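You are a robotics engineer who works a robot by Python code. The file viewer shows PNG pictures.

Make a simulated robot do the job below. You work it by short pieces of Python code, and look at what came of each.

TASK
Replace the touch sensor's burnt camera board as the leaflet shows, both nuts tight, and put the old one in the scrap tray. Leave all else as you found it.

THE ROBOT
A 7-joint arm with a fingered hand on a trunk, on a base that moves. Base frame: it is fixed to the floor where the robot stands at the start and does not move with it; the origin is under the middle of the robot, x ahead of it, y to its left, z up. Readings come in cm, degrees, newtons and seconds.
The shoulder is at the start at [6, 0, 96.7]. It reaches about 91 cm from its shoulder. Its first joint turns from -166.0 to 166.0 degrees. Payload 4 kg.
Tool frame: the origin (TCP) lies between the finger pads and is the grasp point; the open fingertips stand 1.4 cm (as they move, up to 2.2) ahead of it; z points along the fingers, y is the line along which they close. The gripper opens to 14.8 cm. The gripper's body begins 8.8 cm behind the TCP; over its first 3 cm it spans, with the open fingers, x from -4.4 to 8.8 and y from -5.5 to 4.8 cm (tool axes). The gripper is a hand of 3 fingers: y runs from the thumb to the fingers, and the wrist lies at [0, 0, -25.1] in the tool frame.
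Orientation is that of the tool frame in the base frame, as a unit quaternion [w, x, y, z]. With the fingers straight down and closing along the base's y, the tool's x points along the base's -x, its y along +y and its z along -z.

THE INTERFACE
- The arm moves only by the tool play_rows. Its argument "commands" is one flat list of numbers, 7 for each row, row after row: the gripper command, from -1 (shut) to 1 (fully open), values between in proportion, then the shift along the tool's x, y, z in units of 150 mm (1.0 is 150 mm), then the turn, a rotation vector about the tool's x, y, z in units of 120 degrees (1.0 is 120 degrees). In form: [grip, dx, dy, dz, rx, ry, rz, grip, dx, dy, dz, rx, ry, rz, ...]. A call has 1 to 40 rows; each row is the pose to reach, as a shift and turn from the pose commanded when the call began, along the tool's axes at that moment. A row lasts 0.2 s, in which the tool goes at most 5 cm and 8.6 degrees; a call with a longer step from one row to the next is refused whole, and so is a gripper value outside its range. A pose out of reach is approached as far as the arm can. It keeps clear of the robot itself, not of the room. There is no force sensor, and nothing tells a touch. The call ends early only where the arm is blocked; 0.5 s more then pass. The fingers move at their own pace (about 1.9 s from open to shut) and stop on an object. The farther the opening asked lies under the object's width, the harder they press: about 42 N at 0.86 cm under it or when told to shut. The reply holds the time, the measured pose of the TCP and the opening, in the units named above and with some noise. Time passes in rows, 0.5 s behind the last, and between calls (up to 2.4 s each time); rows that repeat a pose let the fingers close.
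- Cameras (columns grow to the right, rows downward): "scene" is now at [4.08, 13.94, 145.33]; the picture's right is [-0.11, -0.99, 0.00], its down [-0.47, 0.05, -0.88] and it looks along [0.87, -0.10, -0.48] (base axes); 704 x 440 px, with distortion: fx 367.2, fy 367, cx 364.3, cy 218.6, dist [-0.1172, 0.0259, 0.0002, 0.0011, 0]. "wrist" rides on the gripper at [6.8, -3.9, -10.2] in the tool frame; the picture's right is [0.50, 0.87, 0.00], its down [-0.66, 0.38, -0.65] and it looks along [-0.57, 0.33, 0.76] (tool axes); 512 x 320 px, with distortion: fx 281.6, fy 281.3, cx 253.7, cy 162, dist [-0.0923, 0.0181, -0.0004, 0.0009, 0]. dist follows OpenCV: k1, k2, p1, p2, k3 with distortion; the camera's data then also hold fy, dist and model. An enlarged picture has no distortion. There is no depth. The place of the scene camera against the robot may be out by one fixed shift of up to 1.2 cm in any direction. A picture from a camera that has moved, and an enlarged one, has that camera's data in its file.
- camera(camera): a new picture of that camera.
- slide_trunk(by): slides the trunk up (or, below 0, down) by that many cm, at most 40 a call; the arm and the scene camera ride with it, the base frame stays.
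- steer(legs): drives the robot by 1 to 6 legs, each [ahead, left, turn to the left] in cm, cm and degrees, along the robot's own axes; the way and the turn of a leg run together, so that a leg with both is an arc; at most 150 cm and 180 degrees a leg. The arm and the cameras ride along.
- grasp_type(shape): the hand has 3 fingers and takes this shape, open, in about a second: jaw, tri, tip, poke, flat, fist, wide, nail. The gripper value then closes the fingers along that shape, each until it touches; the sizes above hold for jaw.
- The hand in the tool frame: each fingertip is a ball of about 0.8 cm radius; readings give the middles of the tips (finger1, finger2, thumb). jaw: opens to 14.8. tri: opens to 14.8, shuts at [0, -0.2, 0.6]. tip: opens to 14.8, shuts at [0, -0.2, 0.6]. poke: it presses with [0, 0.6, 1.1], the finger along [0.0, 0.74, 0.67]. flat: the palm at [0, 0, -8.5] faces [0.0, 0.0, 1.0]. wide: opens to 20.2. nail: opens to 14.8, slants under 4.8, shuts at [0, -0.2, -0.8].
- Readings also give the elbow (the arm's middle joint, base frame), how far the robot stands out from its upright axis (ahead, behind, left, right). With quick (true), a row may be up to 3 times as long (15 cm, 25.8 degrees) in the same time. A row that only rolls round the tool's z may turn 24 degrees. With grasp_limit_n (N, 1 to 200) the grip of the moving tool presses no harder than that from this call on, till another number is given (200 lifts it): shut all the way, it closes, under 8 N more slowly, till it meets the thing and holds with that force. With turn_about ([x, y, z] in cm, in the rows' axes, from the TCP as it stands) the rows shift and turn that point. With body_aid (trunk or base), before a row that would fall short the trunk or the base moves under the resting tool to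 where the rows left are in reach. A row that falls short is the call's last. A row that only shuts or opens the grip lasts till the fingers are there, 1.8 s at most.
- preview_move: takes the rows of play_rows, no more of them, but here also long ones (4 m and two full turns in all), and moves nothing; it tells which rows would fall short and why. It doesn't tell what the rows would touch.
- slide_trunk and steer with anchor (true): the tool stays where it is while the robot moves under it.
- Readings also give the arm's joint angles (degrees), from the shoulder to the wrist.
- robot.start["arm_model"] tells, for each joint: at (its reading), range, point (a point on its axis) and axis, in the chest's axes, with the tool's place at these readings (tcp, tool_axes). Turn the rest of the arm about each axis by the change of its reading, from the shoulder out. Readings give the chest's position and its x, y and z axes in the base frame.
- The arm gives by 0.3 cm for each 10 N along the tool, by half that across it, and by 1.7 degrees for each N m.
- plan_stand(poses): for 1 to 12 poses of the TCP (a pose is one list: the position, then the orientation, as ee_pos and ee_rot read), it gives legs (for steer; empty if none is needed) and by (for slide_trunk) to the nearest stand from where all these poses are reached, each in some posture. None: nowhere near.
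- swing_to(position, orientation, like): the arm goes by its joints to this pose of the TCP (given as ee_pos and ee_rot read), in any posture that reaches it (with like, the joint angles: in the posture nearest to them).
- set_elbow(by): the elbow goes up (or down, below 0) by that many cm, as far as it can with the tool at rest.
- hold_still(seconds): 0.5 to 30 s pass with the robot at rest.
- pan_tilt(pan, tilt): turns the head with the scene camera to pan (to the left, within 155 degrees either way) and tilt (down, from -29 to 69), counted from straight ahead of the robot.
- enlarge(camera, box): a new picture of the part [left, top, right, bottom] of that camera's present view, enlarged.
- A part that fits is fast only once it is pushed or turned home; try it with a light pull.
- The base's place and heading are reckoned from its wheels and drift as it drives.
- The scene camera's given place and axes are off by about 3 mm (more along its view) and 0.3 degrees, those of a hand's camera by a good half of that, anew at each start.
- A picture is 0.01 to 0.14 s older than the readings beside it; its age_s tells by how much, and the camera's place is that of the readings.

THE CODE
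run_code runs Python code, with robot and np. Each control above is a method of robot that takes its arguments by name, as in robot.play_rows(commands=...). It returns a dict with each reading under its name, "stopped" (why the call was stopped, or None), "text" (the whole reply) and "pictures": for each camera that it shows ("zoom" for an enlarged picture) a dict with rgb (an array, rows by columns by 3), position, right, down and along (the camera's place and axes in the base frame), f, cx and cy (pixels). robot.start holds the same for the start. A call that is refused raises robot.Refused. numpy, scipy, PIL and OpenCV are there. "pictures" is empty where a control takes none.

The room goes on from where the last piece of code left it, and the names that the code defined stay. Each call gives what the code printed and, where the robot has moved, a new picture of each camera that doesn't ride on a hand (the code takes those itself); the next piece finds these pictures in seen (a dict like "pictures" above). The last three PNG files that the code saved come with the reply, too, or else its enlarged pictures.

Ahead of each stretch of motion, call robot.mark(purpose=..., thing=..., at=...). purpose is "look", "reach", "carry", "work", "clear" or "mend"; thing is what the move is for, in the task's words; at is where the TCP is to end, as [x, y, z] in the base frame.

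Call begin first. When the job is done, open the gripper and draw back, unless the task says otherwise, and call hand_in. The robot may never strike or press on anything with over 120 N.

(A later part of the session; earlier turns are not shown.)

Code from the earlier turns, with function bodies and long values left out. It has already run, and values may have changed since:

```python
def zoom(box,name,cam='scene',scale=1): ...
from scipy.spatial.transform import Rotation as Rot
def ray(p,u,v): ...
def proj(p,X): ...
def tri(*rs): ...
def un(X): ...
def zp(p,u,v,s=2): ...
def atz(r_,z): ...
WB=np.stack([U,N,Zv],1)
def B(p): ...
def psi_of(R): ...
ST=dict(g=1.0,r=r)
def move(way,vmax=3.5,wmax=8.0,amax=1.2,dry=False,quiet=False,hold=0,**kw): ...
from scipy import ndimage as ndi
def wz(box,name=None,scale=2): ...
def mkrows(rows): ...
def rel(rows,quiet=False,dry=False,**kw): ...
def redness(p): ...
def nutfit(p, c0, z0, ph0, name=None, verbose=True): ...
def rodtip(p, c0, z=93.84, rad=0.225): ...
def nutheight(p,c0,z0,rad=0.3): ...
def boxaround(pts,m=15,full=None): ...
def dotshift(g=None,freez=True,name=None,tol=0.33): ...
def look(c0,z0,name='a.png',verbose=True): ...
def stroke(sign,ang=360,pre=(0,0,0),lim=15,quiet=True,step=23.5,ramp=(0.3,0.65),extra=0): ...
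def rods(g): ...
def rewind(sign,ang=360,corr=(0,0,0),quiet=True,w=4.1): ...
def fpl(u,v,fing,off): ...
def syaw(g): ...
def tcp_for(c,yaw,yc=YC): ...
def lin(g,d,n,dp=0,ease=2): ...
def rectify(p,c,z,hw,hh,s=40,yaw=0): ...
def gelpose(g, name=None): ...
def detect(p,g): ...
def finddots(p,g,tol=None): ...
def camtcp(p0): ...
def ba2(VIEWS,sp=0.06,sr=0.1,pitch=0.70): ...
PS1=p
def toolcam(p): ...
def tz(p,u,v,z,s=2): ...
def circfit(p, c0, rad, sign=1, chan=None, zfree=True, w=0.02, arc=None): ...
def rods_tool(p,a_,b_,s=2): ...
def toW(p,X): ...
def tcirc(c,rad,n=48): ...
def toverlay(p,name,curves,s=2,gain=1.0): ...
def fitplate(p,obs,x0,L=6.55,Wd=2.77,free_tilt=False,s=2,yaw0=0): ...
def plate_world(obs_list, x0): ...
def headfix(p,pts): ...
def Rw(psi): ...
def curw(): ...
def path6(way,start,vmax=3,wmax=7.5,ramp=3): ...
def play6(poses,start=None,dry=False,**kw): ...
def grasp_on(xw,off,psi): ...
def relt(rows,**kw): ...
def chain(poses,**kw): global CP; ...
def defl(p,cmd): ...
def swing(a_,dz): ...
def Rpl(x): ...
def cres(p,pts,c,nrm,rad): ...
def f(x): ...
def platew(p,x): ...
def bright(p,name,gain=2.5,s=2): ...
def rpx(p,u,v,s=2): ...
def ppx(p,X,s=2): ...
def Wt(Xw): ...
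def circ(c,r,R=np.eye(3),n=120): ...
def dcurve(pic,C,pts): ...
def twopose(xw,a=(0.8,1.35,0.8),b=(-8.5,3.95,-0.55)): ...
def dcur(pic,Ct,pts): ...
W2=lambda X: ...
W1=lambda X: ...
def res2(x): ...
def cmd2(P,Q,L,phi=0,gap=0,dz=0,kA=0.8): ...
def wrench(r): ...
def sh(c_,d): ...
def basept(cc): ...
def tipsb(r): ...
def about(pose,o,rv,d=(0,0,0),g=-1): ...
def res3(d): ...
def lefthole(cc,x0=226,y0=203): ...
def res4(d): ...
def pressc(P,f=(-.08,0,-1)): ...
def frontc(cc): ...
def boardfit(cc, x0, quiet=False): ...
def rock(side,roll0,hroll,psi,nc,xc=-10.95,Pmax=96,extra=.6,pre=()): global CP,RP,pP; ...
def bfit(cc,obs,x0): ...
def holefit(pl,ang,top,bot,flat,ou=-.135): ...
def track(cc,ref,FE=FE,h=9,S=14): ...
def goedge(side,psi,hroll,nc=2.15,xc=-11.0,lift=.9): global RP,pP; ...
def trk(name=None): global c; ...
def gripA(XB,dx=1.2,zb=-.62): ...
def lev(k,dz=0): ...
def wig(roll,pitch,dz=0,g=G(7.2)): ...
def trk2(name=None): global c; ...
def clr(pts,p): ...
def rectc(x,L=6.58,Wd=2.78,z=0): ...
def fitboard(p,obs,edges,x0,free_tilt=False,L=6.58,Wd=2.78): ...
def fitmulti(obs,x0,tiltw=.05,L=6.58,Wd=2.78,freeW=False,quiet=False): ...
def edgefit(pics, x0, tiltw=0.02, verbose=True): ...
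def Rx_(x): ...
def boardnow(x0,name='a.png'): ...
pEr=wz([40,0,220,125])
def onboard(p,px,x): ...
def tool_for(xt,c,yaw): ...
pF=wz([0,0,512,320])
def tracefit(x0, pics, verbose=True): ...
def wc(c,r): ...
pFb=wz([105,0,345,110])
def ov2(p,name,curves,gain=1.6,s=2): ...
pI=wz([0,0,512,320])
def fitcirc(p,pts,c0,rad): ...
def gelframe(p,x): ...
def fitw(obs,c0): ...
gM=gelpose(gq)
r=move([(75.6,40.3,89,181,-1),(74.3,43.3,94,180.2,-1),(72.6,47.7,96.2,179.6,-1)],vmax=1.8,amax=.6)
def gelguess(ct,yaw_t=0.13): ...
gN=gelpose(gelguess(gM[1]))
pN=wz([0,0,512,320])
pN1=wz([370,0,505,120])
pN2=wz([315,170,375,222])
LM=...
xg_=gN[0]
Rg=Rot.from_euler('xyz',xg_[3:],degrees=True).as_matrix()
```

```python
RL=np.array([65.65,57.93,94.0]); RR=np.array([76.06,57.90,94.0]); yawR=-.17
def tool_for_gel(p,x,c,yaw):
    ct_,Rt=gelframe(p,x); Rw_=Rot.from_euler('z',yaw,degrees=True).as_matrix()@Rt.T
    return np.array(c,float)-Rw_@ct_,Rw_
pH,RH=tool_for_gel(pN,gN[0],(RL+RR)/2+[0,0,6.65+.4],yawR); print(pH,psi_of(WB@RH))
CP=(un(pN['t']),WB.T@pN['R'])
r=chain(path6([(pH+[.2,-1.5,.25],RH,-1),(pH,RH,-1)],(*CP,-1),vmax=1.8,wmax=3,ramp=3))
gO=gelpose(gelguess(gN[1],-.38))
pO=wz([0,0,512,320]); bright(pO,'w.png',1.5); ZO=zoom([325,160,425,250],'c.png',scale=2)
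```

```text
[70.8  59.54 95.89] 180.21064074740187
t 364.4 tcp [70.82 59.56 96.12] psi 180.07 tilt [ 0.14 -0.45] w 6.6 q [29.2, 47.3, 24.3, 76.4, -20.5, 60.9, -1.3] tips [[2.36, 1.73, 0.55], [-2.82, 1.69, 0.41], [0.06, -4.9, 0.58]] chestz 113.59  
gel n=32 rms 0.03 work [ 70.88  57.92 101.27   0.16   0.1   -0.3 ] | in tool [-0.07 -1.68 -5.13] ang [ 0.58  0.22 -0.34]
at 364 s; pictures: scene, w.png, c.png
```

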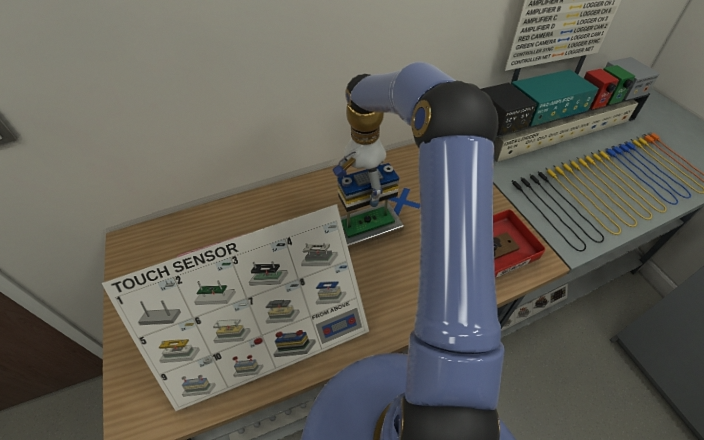

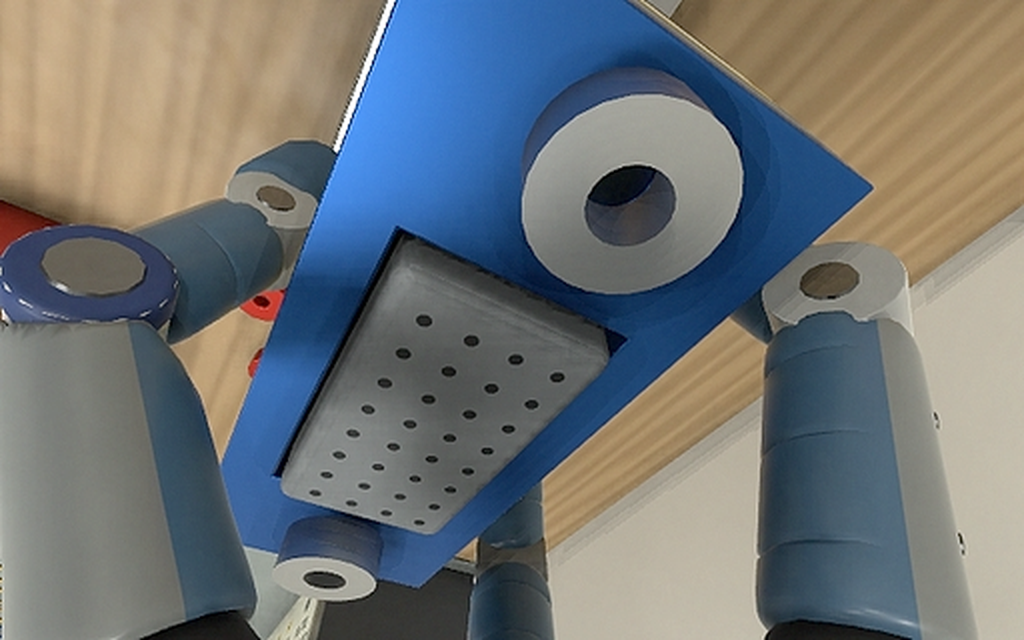

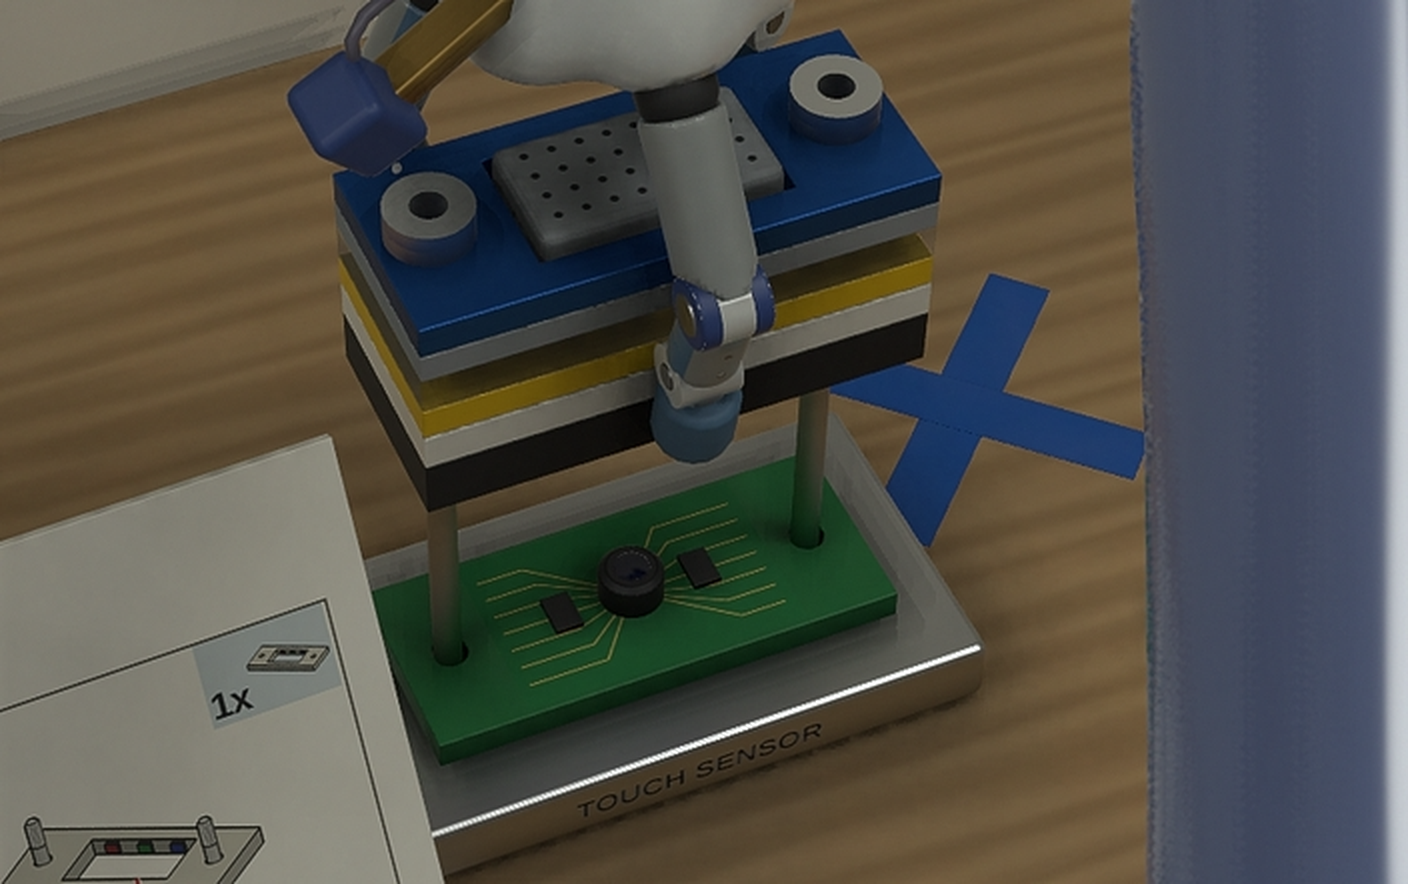

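```python
pO1=wz([155,0,215,82]); bright(pO1,'a.png',1.0)
pO2=wz([312,0,362,32]); bright(pO2,'b.png',1.4)
def frontline(p,zz=84.36,thr=235):
    a=p['rgb'].astype(float); m=(a.min(2)>thr); vv,uu=np.nonzero(m)
    P_=np.array([un(atz(ray(p,u,v),zz)) for u,v in zip(uu,vv)]); P_=P_[abs(P_[:,1]-53.35)<.35]
    k=np.polyfit(P_[:,0]-70.85,P_[:,1],1); print(len(P_),'u range',P_[:,0].min().round(1),P_[:,0].max().round(1),'n at centre %.3f yaw %.2f'%(k[1],np.degrees(k[0]))); return k
for p in (pFb,pF,pI,pO1,pO):
    try: frontline(p,thr=min(225,int(p['rgb'].min(2).max()*.85)))
    except Exception as ex: print(ex)
```

```text
720 u range 66.8 79.0 n at centre 53.365 yaw -0.20
95 u range 67.3 78.2 n at centre 53.356 yaw -0.21
107 u range 67.1 78.8 n at centre 53.353 yaw -0.23
2881 u range 69.7 75.8 n at centre 53.500 yaw -0.32
156 u range 69.1 75.7 n at centre 53.469 yaw -0.30
at 364 s; pictures: a.png, b.png
```

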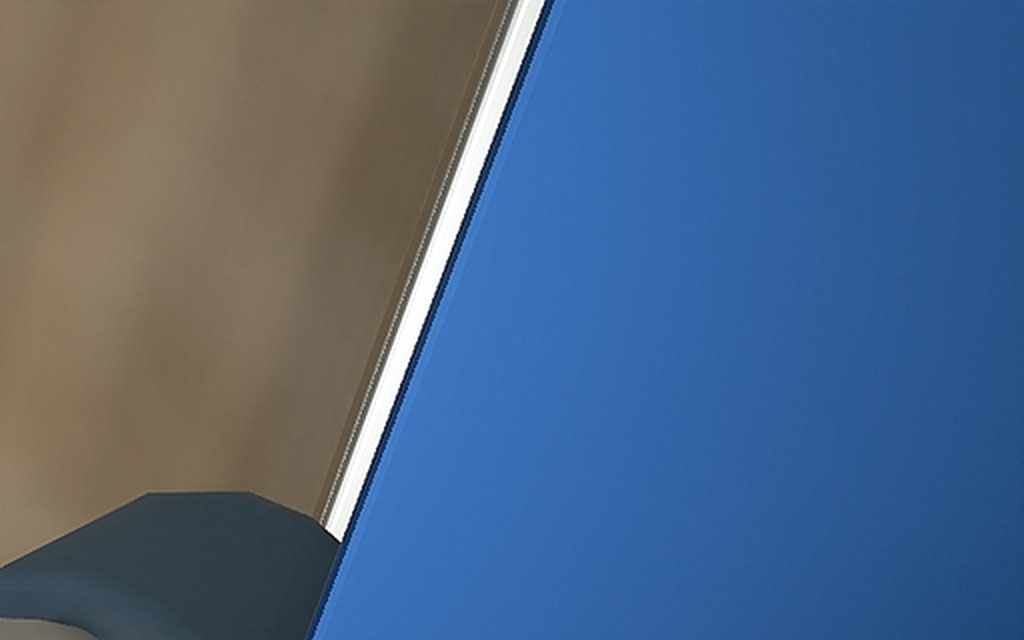

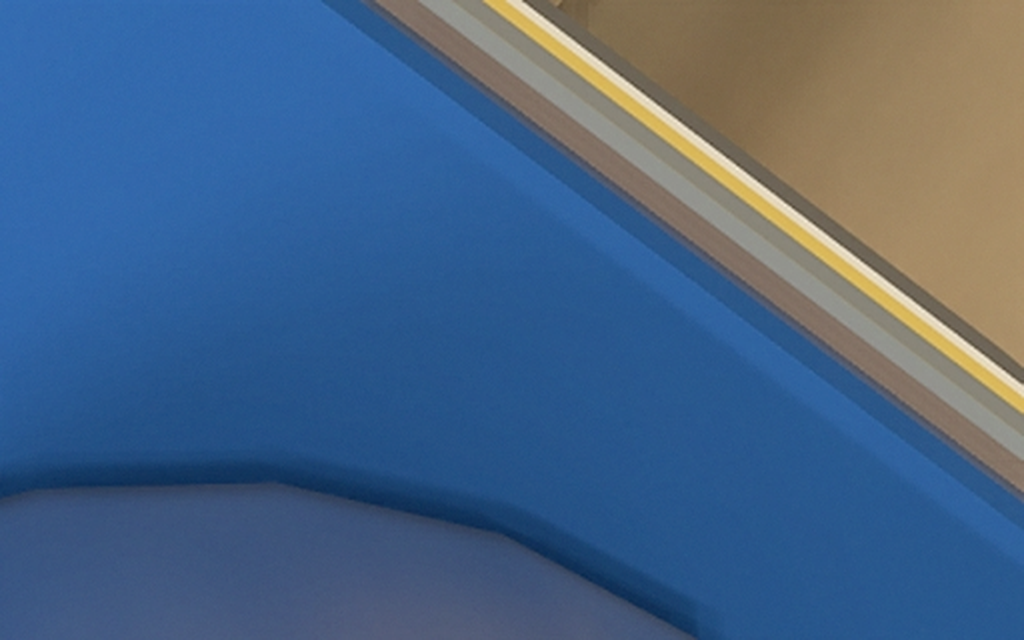

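```python
def profile(p,n0,n1,u0,u1,zz=84.36,yaw=-.2):
    ns=np.arange(n0,n1,.025); us=np.linspace(u0,u1,30); g=p['rgb'].astype(float).mean(2); out=[]
    for n_ in ns:
        px=proj(p,np.array([B([u,n_+np.radians(yaw)*(u-70.85),zz]) for u in us])); ok=(px[:,0]>0)&(px[:,0]<g.shape[1]-1)&(px[:,1]>0)&(px[:,1]<g.shape[0]-1)
        out.append(ndi.map_coordinates(g,px[ok].T[::-1],order=1).mean() if ok.any() else np.nan)
    return ns,np.array(out)
for nm,p,u0,u1 in (('pFb',pFb,70,75),('pO1',pO1,70,75),('pN1',pN1,62.9,64.2)):
    ns,v=profile(p,53.1,53.7,u0,u1); print(nm,' '.join('%.2f:%d'%(a,b) for a,b in zip(ns,np.nan_to_num(v))))
pO3=wz([300,0,380,50]); bright(pO3,'b.png',1.4)
print('back edge now',[un(atz(zp(pO,*px),84.36)).round(2).tolist() for px in [(683,0),(669,17)]],'before',[un(atz(zp(pN1,*px),84.36)).round(2).tolist() for px in [(800,233),(672,353),(581,439)]])
pO4=wz([108,130,152,195]); bright(pO4,'a.png',1.4)
print(ST['r']['ee_pos'],un(pO['t']),CP[0])
```

```text
pFb 53.10:70 53.12:66 53.15:64 53.17:65 53.20:63 53.22:58 53.25:138 53.27:190 53.30:83 53.32:143 53.35:239 53.37:254 53.40:243 53.42:168 53.45:119 53.47:128 53.50:130 53.52:129 53.55:128 53.57:127 53.60:126 53.62:126 53.65:126 53.67:125 53.70:125
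pO1 53.10:71 53.12:71 53.15:71 53.17:72 53.20:73 53.22:67 53.25:63 53.27:62 53.30:71 53.32:112 53.35:65 53.37:82 53.40:215 53.42:234 53.45:254 53.47:252 53.50:247 53.52:247 53.55:245 53.57:248 53.60:100 53.62:36 53.65:41 53.67:76 53.70:114
pN1 53.10:0 53.12:0 53.15:0 53.17:0 53.20:0 53.22:0 53.25:0 53.27:0 53.30:0 53.32:0 53.35:0 53.37:0 53.40:0 53.42:0 53.45:0 53.47:0 53.50:0 53.52:0 53.55:0 53.57:0 53.60:0 53.62:0 53.65:0 53.67:0 53.70:0
back edge now [[63.75, 62.78, 84.36], [64.42, 62.71, 84.36]] before [[62.79, 62.52, 84.36], [64.95, 62.52, 84.36], [66.67, 62.53, 84.36]]
[85.22, -36.06, 96.12] [70.82 59.56 96.12] [70.8  59.54 95.89]
at 364 s; pictures: b.png, a.png
```

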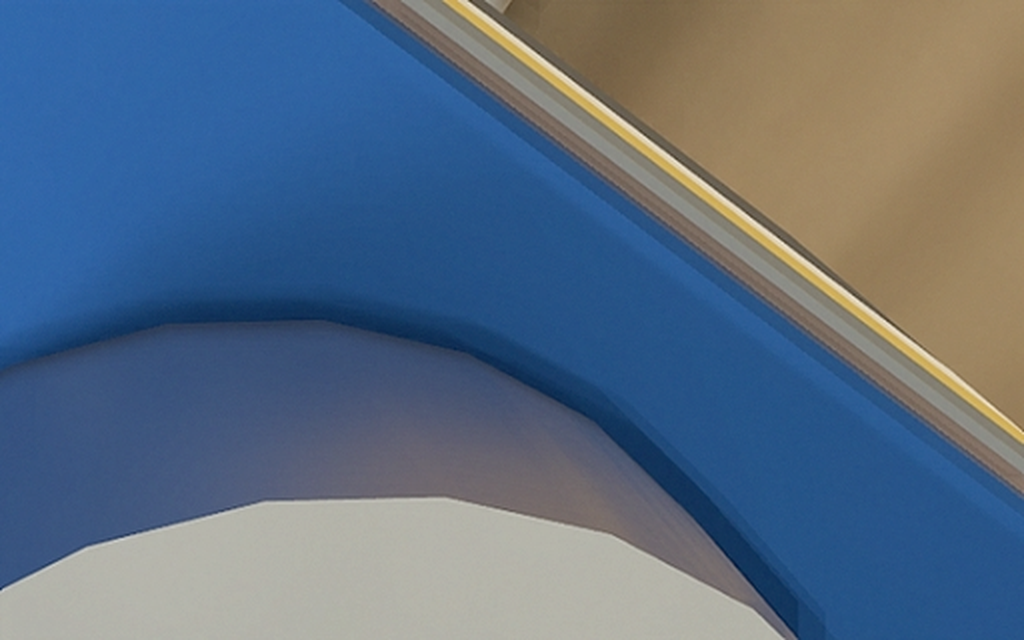

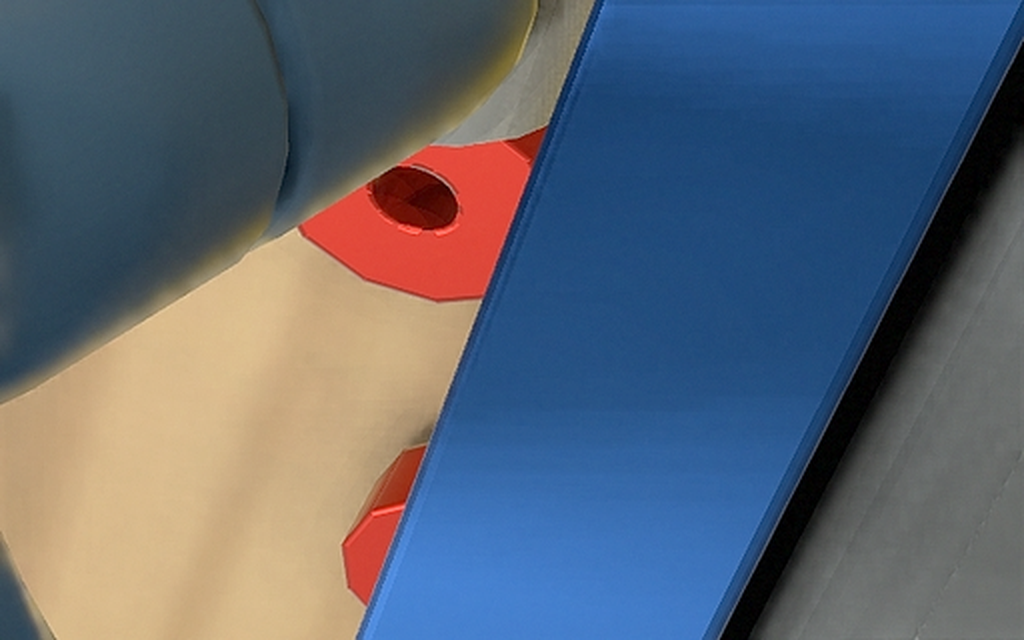

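```python
ref=gO; ok=True
def stage(dz,e=(0,0),ks=(.12,.35,.62,.86,1)):
    global gP
    P0,R0=CP; r=chain([(P0+[e[0],e[1],-dz*k],R0,-1) for k in ks]); wrench(r)
    gP=gelpose(gelguess(ref[1],ref[2][2]))
    return np.abs(gP[1]-ref[1]).max()<.13 and np.abs(gP[2]-ref[2]).max()<.9
ok=stage(.9,(0,.03))
if ok: ref=gP; ok=stage(1.9,ks=(.1,.3,.52,.74,.92,1))
print(ok)
pP=wz([0,0,512,320]); bright(pP,'w.png',1.5); ZP=zoom([325,160,425,250],'c.png',scale=2)
```

```text
t 365.8 tcp [70.84 59.53 95.19] psi 180.07 tilt [ 0.08 -0.35] w 6.6 q [29.0, 48.1, 24.0, 76.6, -20.7, 59.8, -1.2] tips [[2.36, 1.73, 0.55], [-2.82, 1.69, 0.41], [0.06, -4.9, 0.58]] chestz 113.59  
F on env [-2.  3. -7.] M [-0.12 -0.06  0.08]
gel n=32 rms 0.04 work [ 70.9   57.88 100.33   0.24   0.16  -0.3 ] | in tool [-0.07 -1.68 -5.13] ang [ 0.59  0.21 -0.33]
t 367.5 tcp [70.77 59.56 93.25] psi 180.23 tilt [ 0.08 -0.35] w 6.6 q [28.6, 49.8, 23.3, 77.1, -21.2, 57.7, -0.9] tips [[2.36, 1.73, 0.55], [-2.82, 1.69, 0.41], [0.06, -4.9, 0.58]] chestz 113.59  
F on env [ 2.  1. -5.] M [-0.12 -0.06 -0.01]
gel n=32 rms 0.04 work [70.86 57.92 98.39  0.2   0.21 -0.28] | in tool [-0.09 -1.67 -5.13] ang [ 0.54  0.31 -0.34]
True
at 367 s; pictures: scene, w.png, c.png
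```

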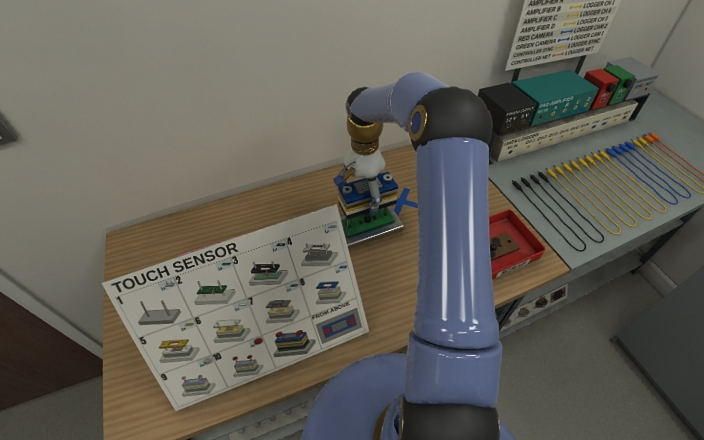

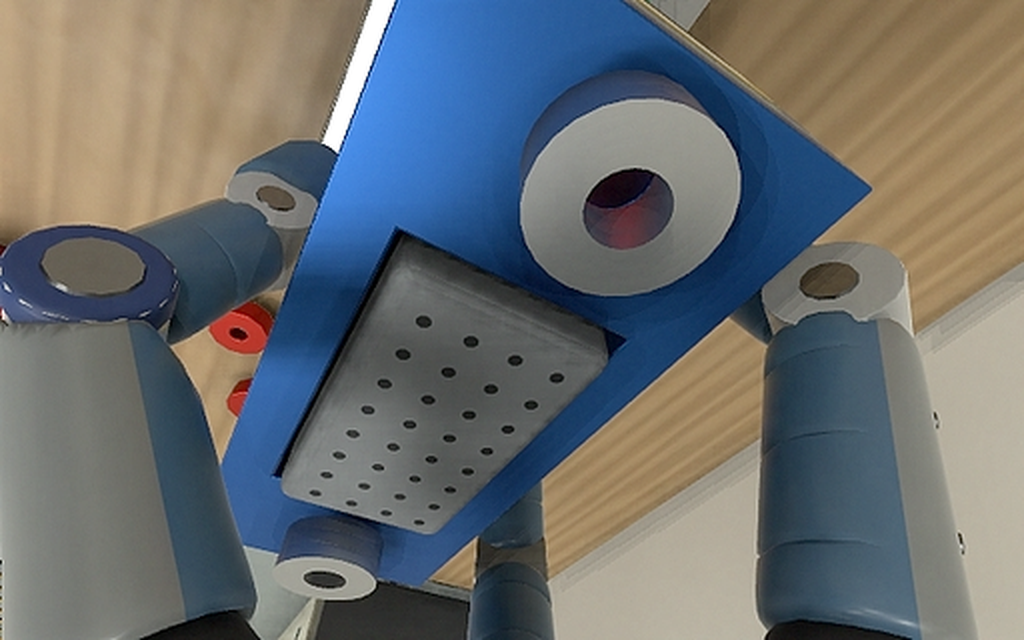

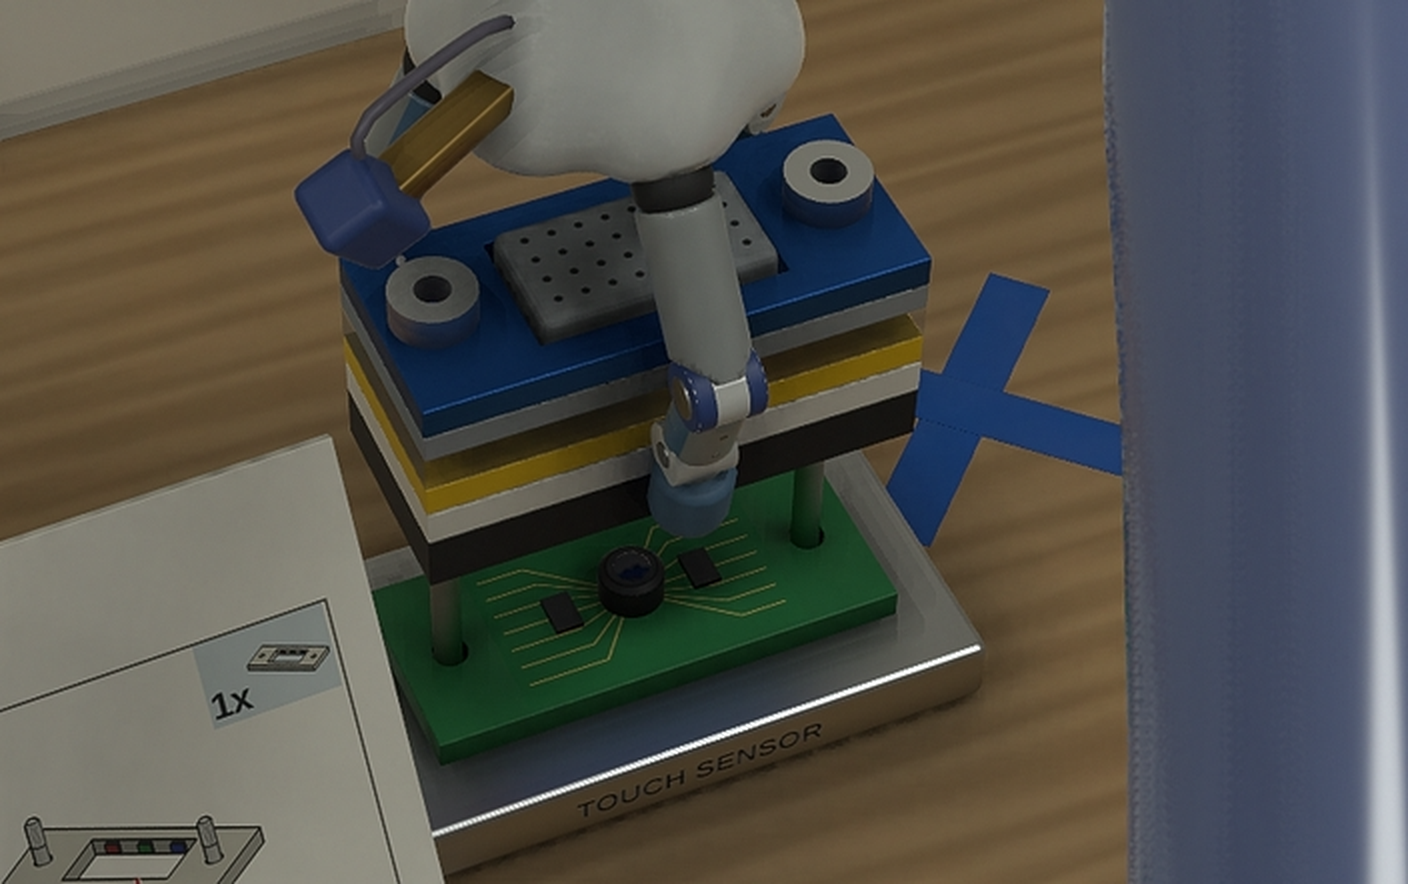

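```python
ref=gP; ok=stage(2.2,ks=(.1,.3,.52,.74,.92,1))
if ok: ref=gP; ok=stage(2.25,ks=(.12,.36,.6,.78,.92,1))
print(ok)
pP=wz([0,0,512,320]); bright(pP,'w.png',1.5); ZP=zoom([325,160,425,250],'c.png',scale=2)
```

```text
t 369.1 tcp [70.78 59.36 90.99] psi 180.07 tilt [ 0.08 -0.35] w 6.56 q [28.2, 51.6, 22.5, 77.7, -21.7, 55.1, -0.5] tips [[2.36, 1.73, 0.55], [-2.82, 1.69, 0.41], [0.06, -4.9, 0.58]] chestz 113.59  
F on env [ 2. 14. -3.] M [-0.12 -0.06  0.08]
gel n=32 rms 0.04 work [70.87 57.71 96.12  0.18  0.25 -0.26] | in tool [-0.09 -1.67 -5.12] ang [ 0.55  0.31 -0.31]
t 370.8 tcp [70.84 59.64 88.88] psi 180.07 tilt [ 0.08 -0.35] w 6.58 q [27.7, 53.8, 21.7, 77.6, -22.2, 53.1, -0.2] tips [[2.36, 1.73, 0.55], [-2.86, 1.56, 0.54], [0.06, -4.9, 0.58]] chestz 113.59  
F on env [-2. -5. -8.] M [-0.12 -0.06  0.08]
gel n=28 rms 0.05 work [70.96 58.02 94.7  -0.5  -0.04 -0.19] | in tool [-0.13 -1.65 -5.81] ang [-0.16  0.05 -0.21]
False
at 371 s; pictures: scene, w.png, c.png
```

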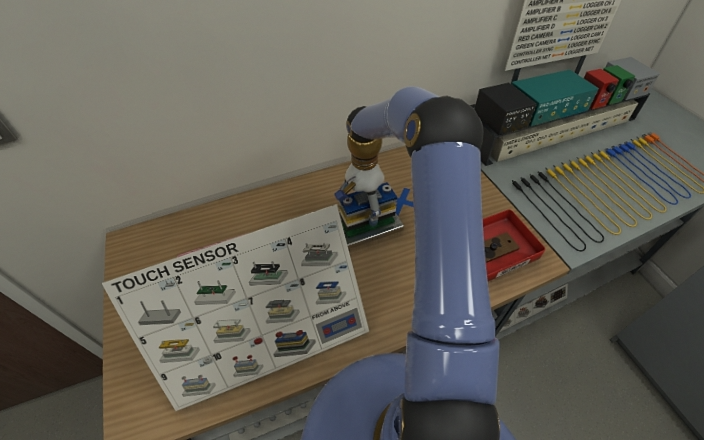

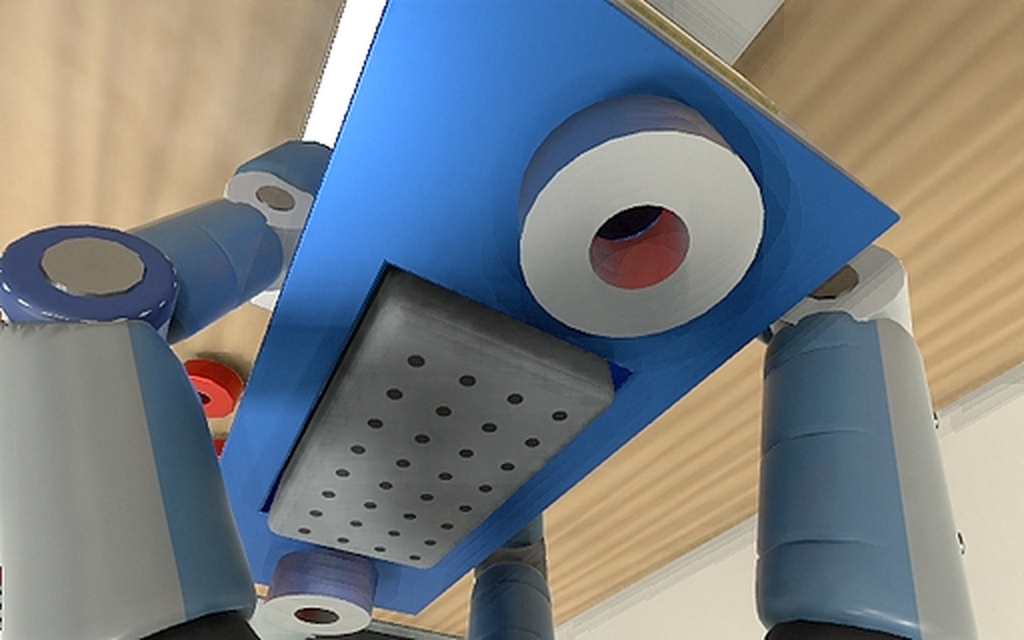

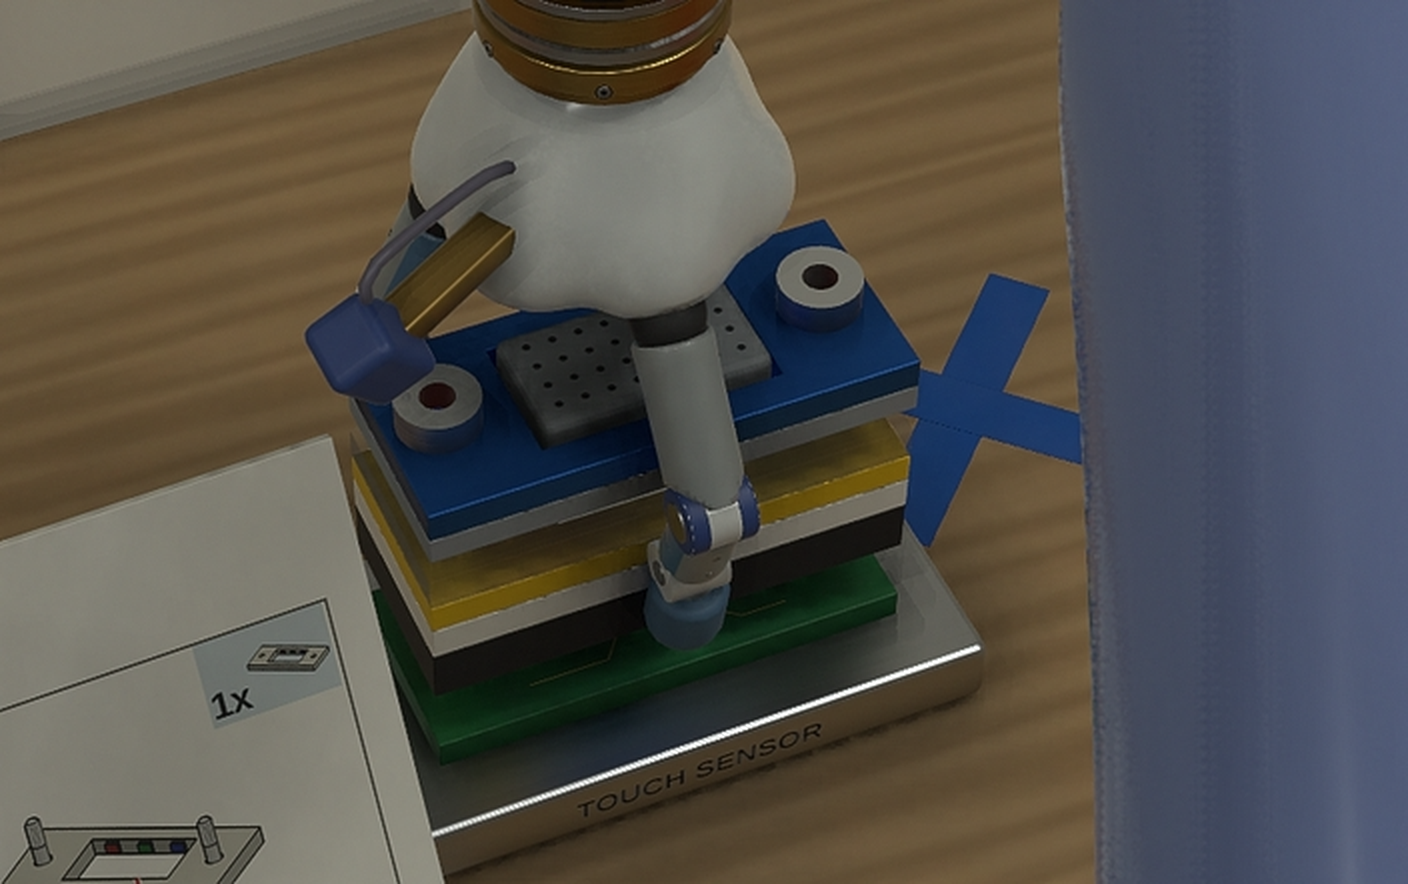

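```python
pQ1=wz([290,95,350,150]); bright(pQ1,'a.png',2.6)
ZQ=zoom([340,195,385,240],'b.png',scale=2); bright(ZQ,'b.png',1.8)
ZQ2=zoom([372,178,412,222],'c.png',scale=2); bright(ZQ2,'c.png',1.8)
```

```text
at 371 s; pictures: a.png, b.png, c.png
```

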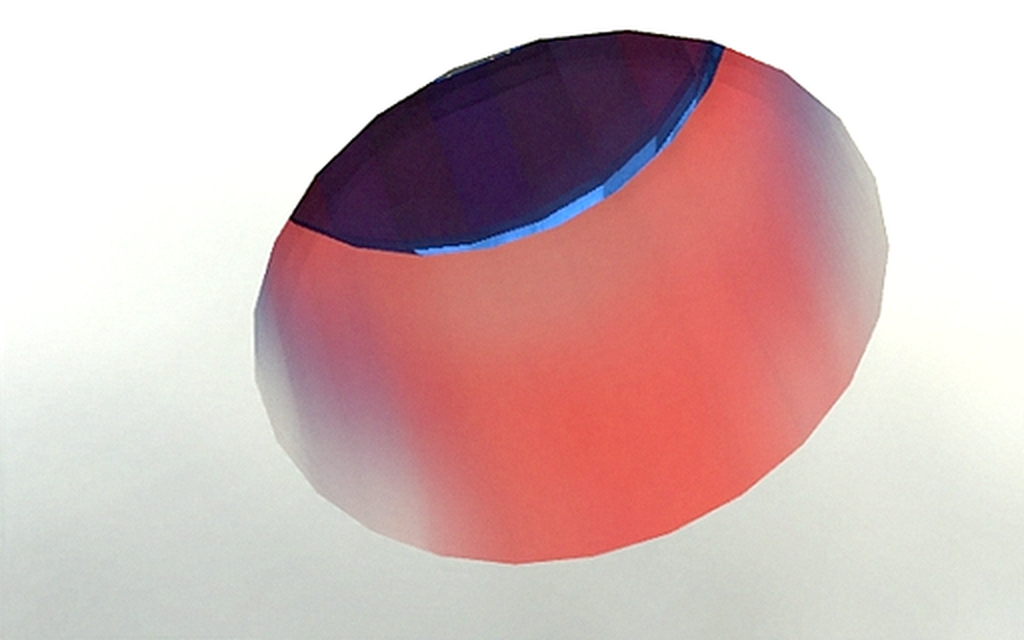

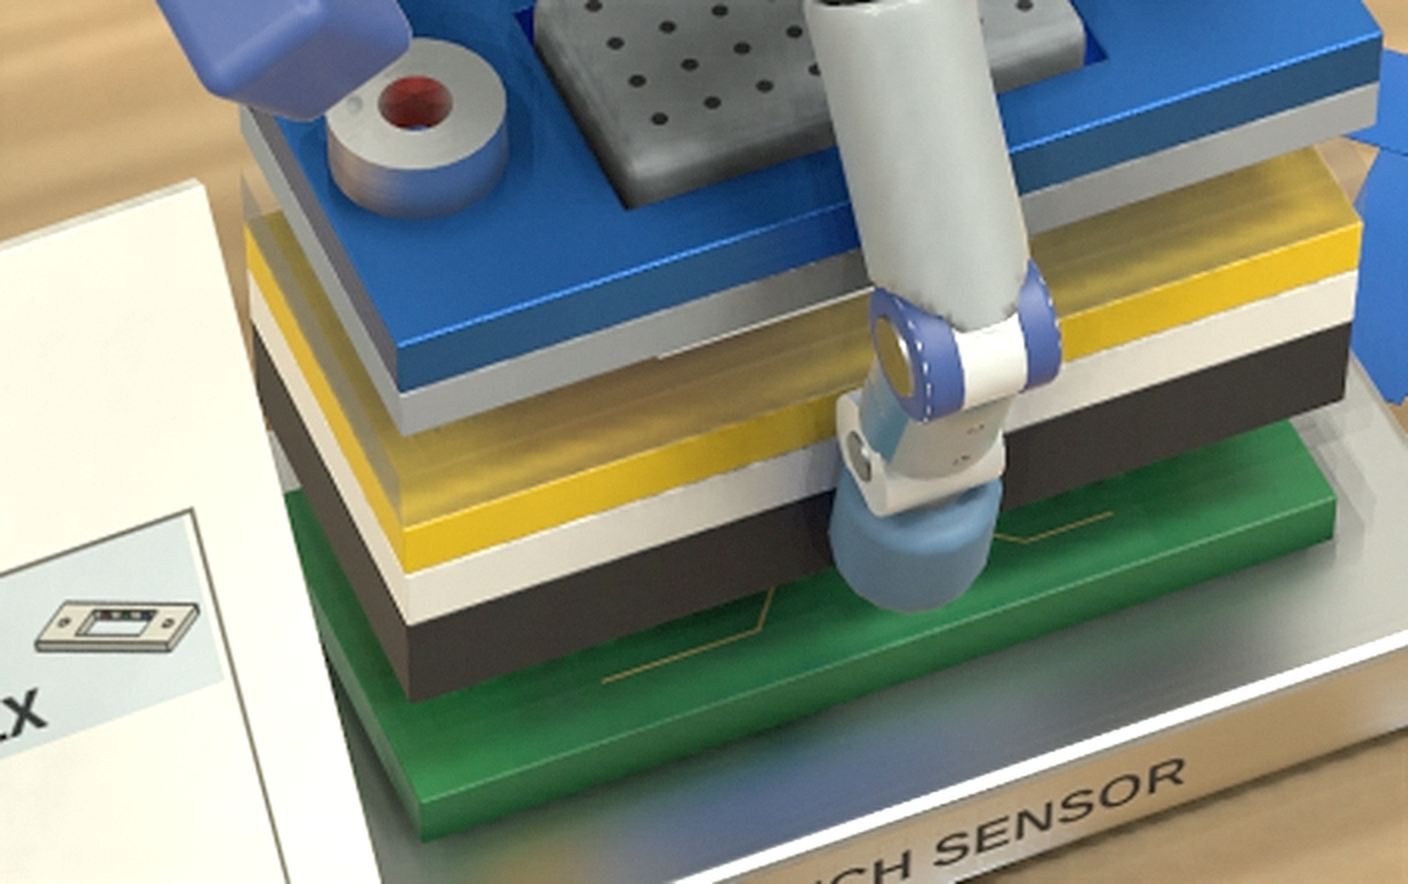

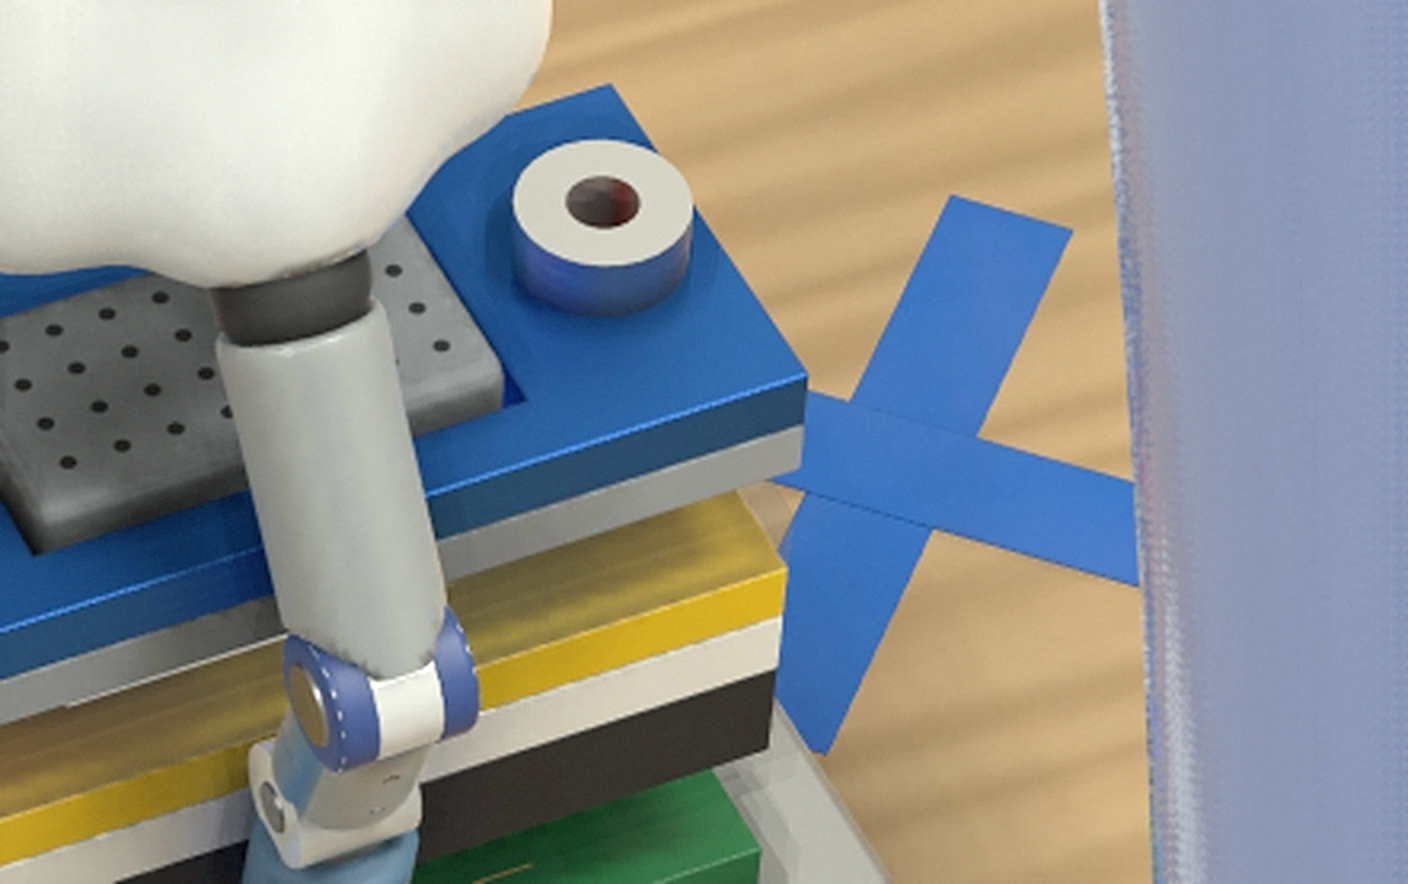

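```python
pQ2=wz([140,0,215,80]); pQ3=wz([330,0,410,52]); bright(pQ3,'a.png',1.4); bright(pQ2,'b.png',1.0)
ns,v=profile(pQ2,53.15,53.6,67,72); print('front',' '.join('%.2f:%d'%(a,b) for a,b in zip(ns,np.nan_to_num(v))))
def sat_profile(p,n0,n1,u0,u1,zz=84.36,yaw=-.2):
    q=dict(p); a=p['rgb'].astype(float); q['rgb']=np.repeat((100*a[...,2]/(a[...,0]+1))[...,None],3,2); return profile(q,n0,n1,u0,u1,zz,yaw)
for nm,p,u0,u1 in (('now',pQ3,63.2,64.2),('pN1',pN1,63.2,65.5),('pI',pI,64,72),('pEr',pEr,67,72)):
    ns,v=sat_profile(p,62.35,62.9,u0,u1); print('back',nm,' '.join('%.2f:%d'%(a,b) for a,b in zip(ns,np.nan_to_num(v))))
print('shoulder',tri(zp(pN2,545,297),(B([76.04-.39*.6,57.88-.39*.8,0]),np.array([0,0,1.])))[0][2])
for nm,p,px in (('PS1',PS1,None),): bright(PS1,'c.png',1.5)
```

```text
front 53.15:52 53.17:52 53.20:56 53.22:51 53.25:50 53.27:55 53.30:75 53.32:55 53.35:68 53.37:206 53.40:182 53.42:248 53.45:232 53.47:233 53.50:228 53.52:221 53.55:221 53.57:220 53.60:219
back now 62.35:89 62.38:89 62.40:89 62.42:89 62.45:89 62.47:88 62.50:88 62.52:87 62.55:85 62.57:84 62.60:82 62.62:68 62.65:65 62.67:48 62.70:50 62.72:50 62.75:50 62.77:51 62.80:51 62.82:51 62.85:52 62.87:51
back pN1 62.35:82 62.38:82 62.40:80 62.42:78 62.45:76 62.47:70 62.50:62 62.52:56 62.55:54 62.57:53 62.60:53 62.62:53 62.65:53 62.67:53 62.70:53 62.72:53 62.75:53 62.77:53 62.80:54 62.82:54 62.85:54 62.87:54
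back pI 62.35:89 62.38:89 62.40:88 62.42:87 62.45:86 62.47:84 62.50:82 62.52:79 62.55:76 62.57:72 62.60:69 62.62:65 62.65:62 62.67:60 62.70:59 62.72:58 62.75:58 62.77:58 62.80:58 62.82:58 62.85:58 62.87:58
back pEr 62.35:93 62.38:93 62.40:93 62.42:92 62.45:90 62.47:89 62.50:88 62.52:86 62.55:85 62.57:84 62.60:83 62.62:82 62.65:69 62.67:45 62.70:45 62.72:53 62.75:53 62.77:53 62.80:54 62.82:56 62.85:57 62.87:57
shoulder 92.39064446897436
at 371 s; pictures: a.png, b.png, c.png
```

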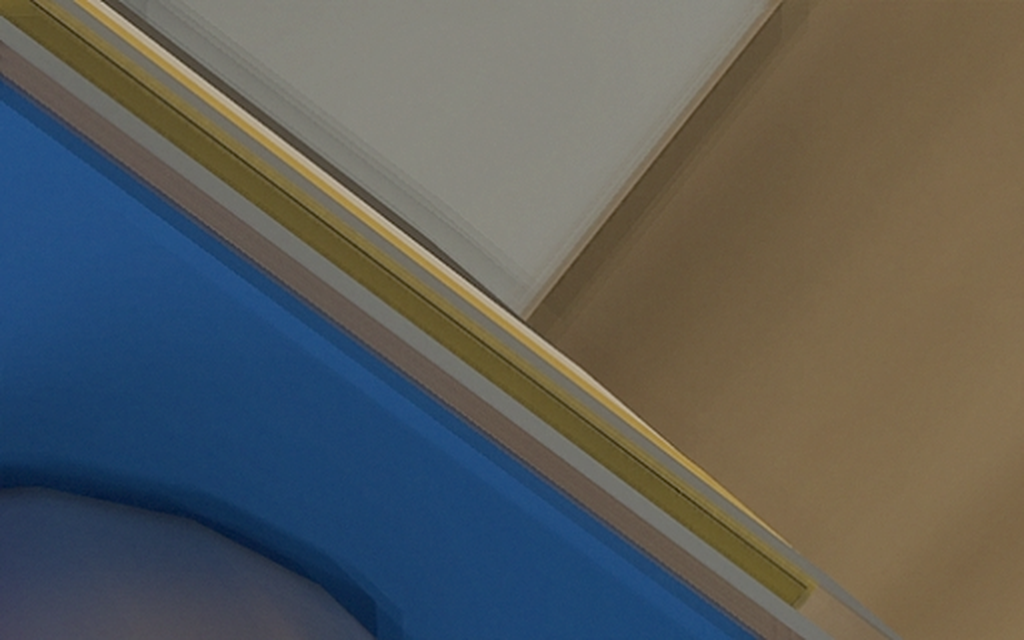

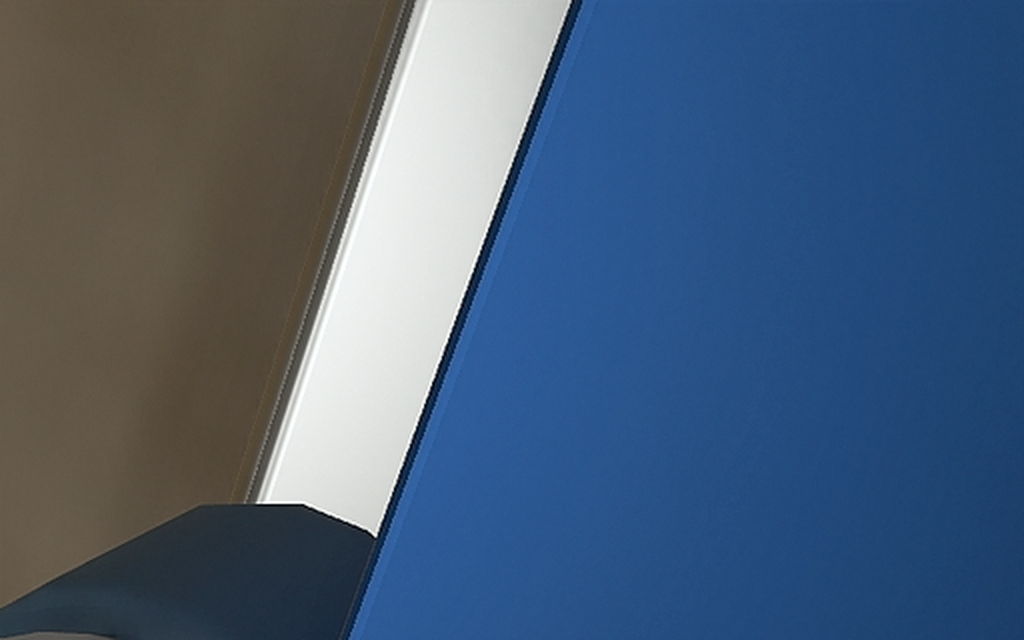

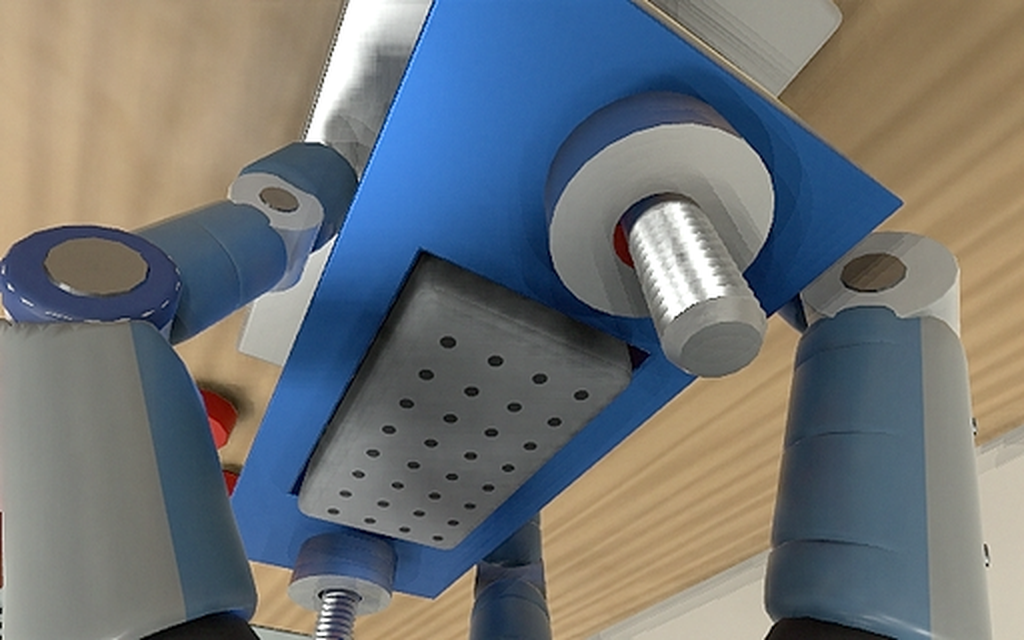

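```python
robot.mark(purpose='mend',thing='stack of plates',at=list(map(float,B(CP[0]+[-.06,-.1,-.1]))))
P0,R0=CP
r=chain([(P0+np.array(d),R0,-1) for d in [(0,0,.25),(0,0,.6),(-.01,-.02,.88),(-.05,-.08,.92),(-.06,-.1,.75),(-.06,-.1,.35),(-.06,-.1,0)]]); wrench(r)
gP=gelpose(gelguess(np.array([-.12,-1.66,-5.45]),-.25))
pP=wz([0,0,512,320]); bright(pP,'w.png',1.5); ZP=zoom([325,160,425,250],'c.png',scale=2)
```

```text
t 372.7 tcp [70.91 59.52 88.62] psi 180.07 tilt [ 0.24 -0.39] w 6.58 q [27.5, 53.7, 21.5, 77.9, -22.2, 52.8, -0.1] tips [[2.36, 1.73, 0.55], [-2.86, 1.56, 0.54], [0.06, -4.9, 0.58]] chestz 113.59  
F on env [-11.  -3.   1.] M [-0.1   0.03  0.08]
gel n=32 rms 0.06 work [70.82 57.96 94.18  0.13 -4.13 -0.18] | in tool [ 0.07 -1.59 -5.55] ang [ 0.48 -3.92 -0.22]
at 373 s; pictures: scene, w.png, c.png
```

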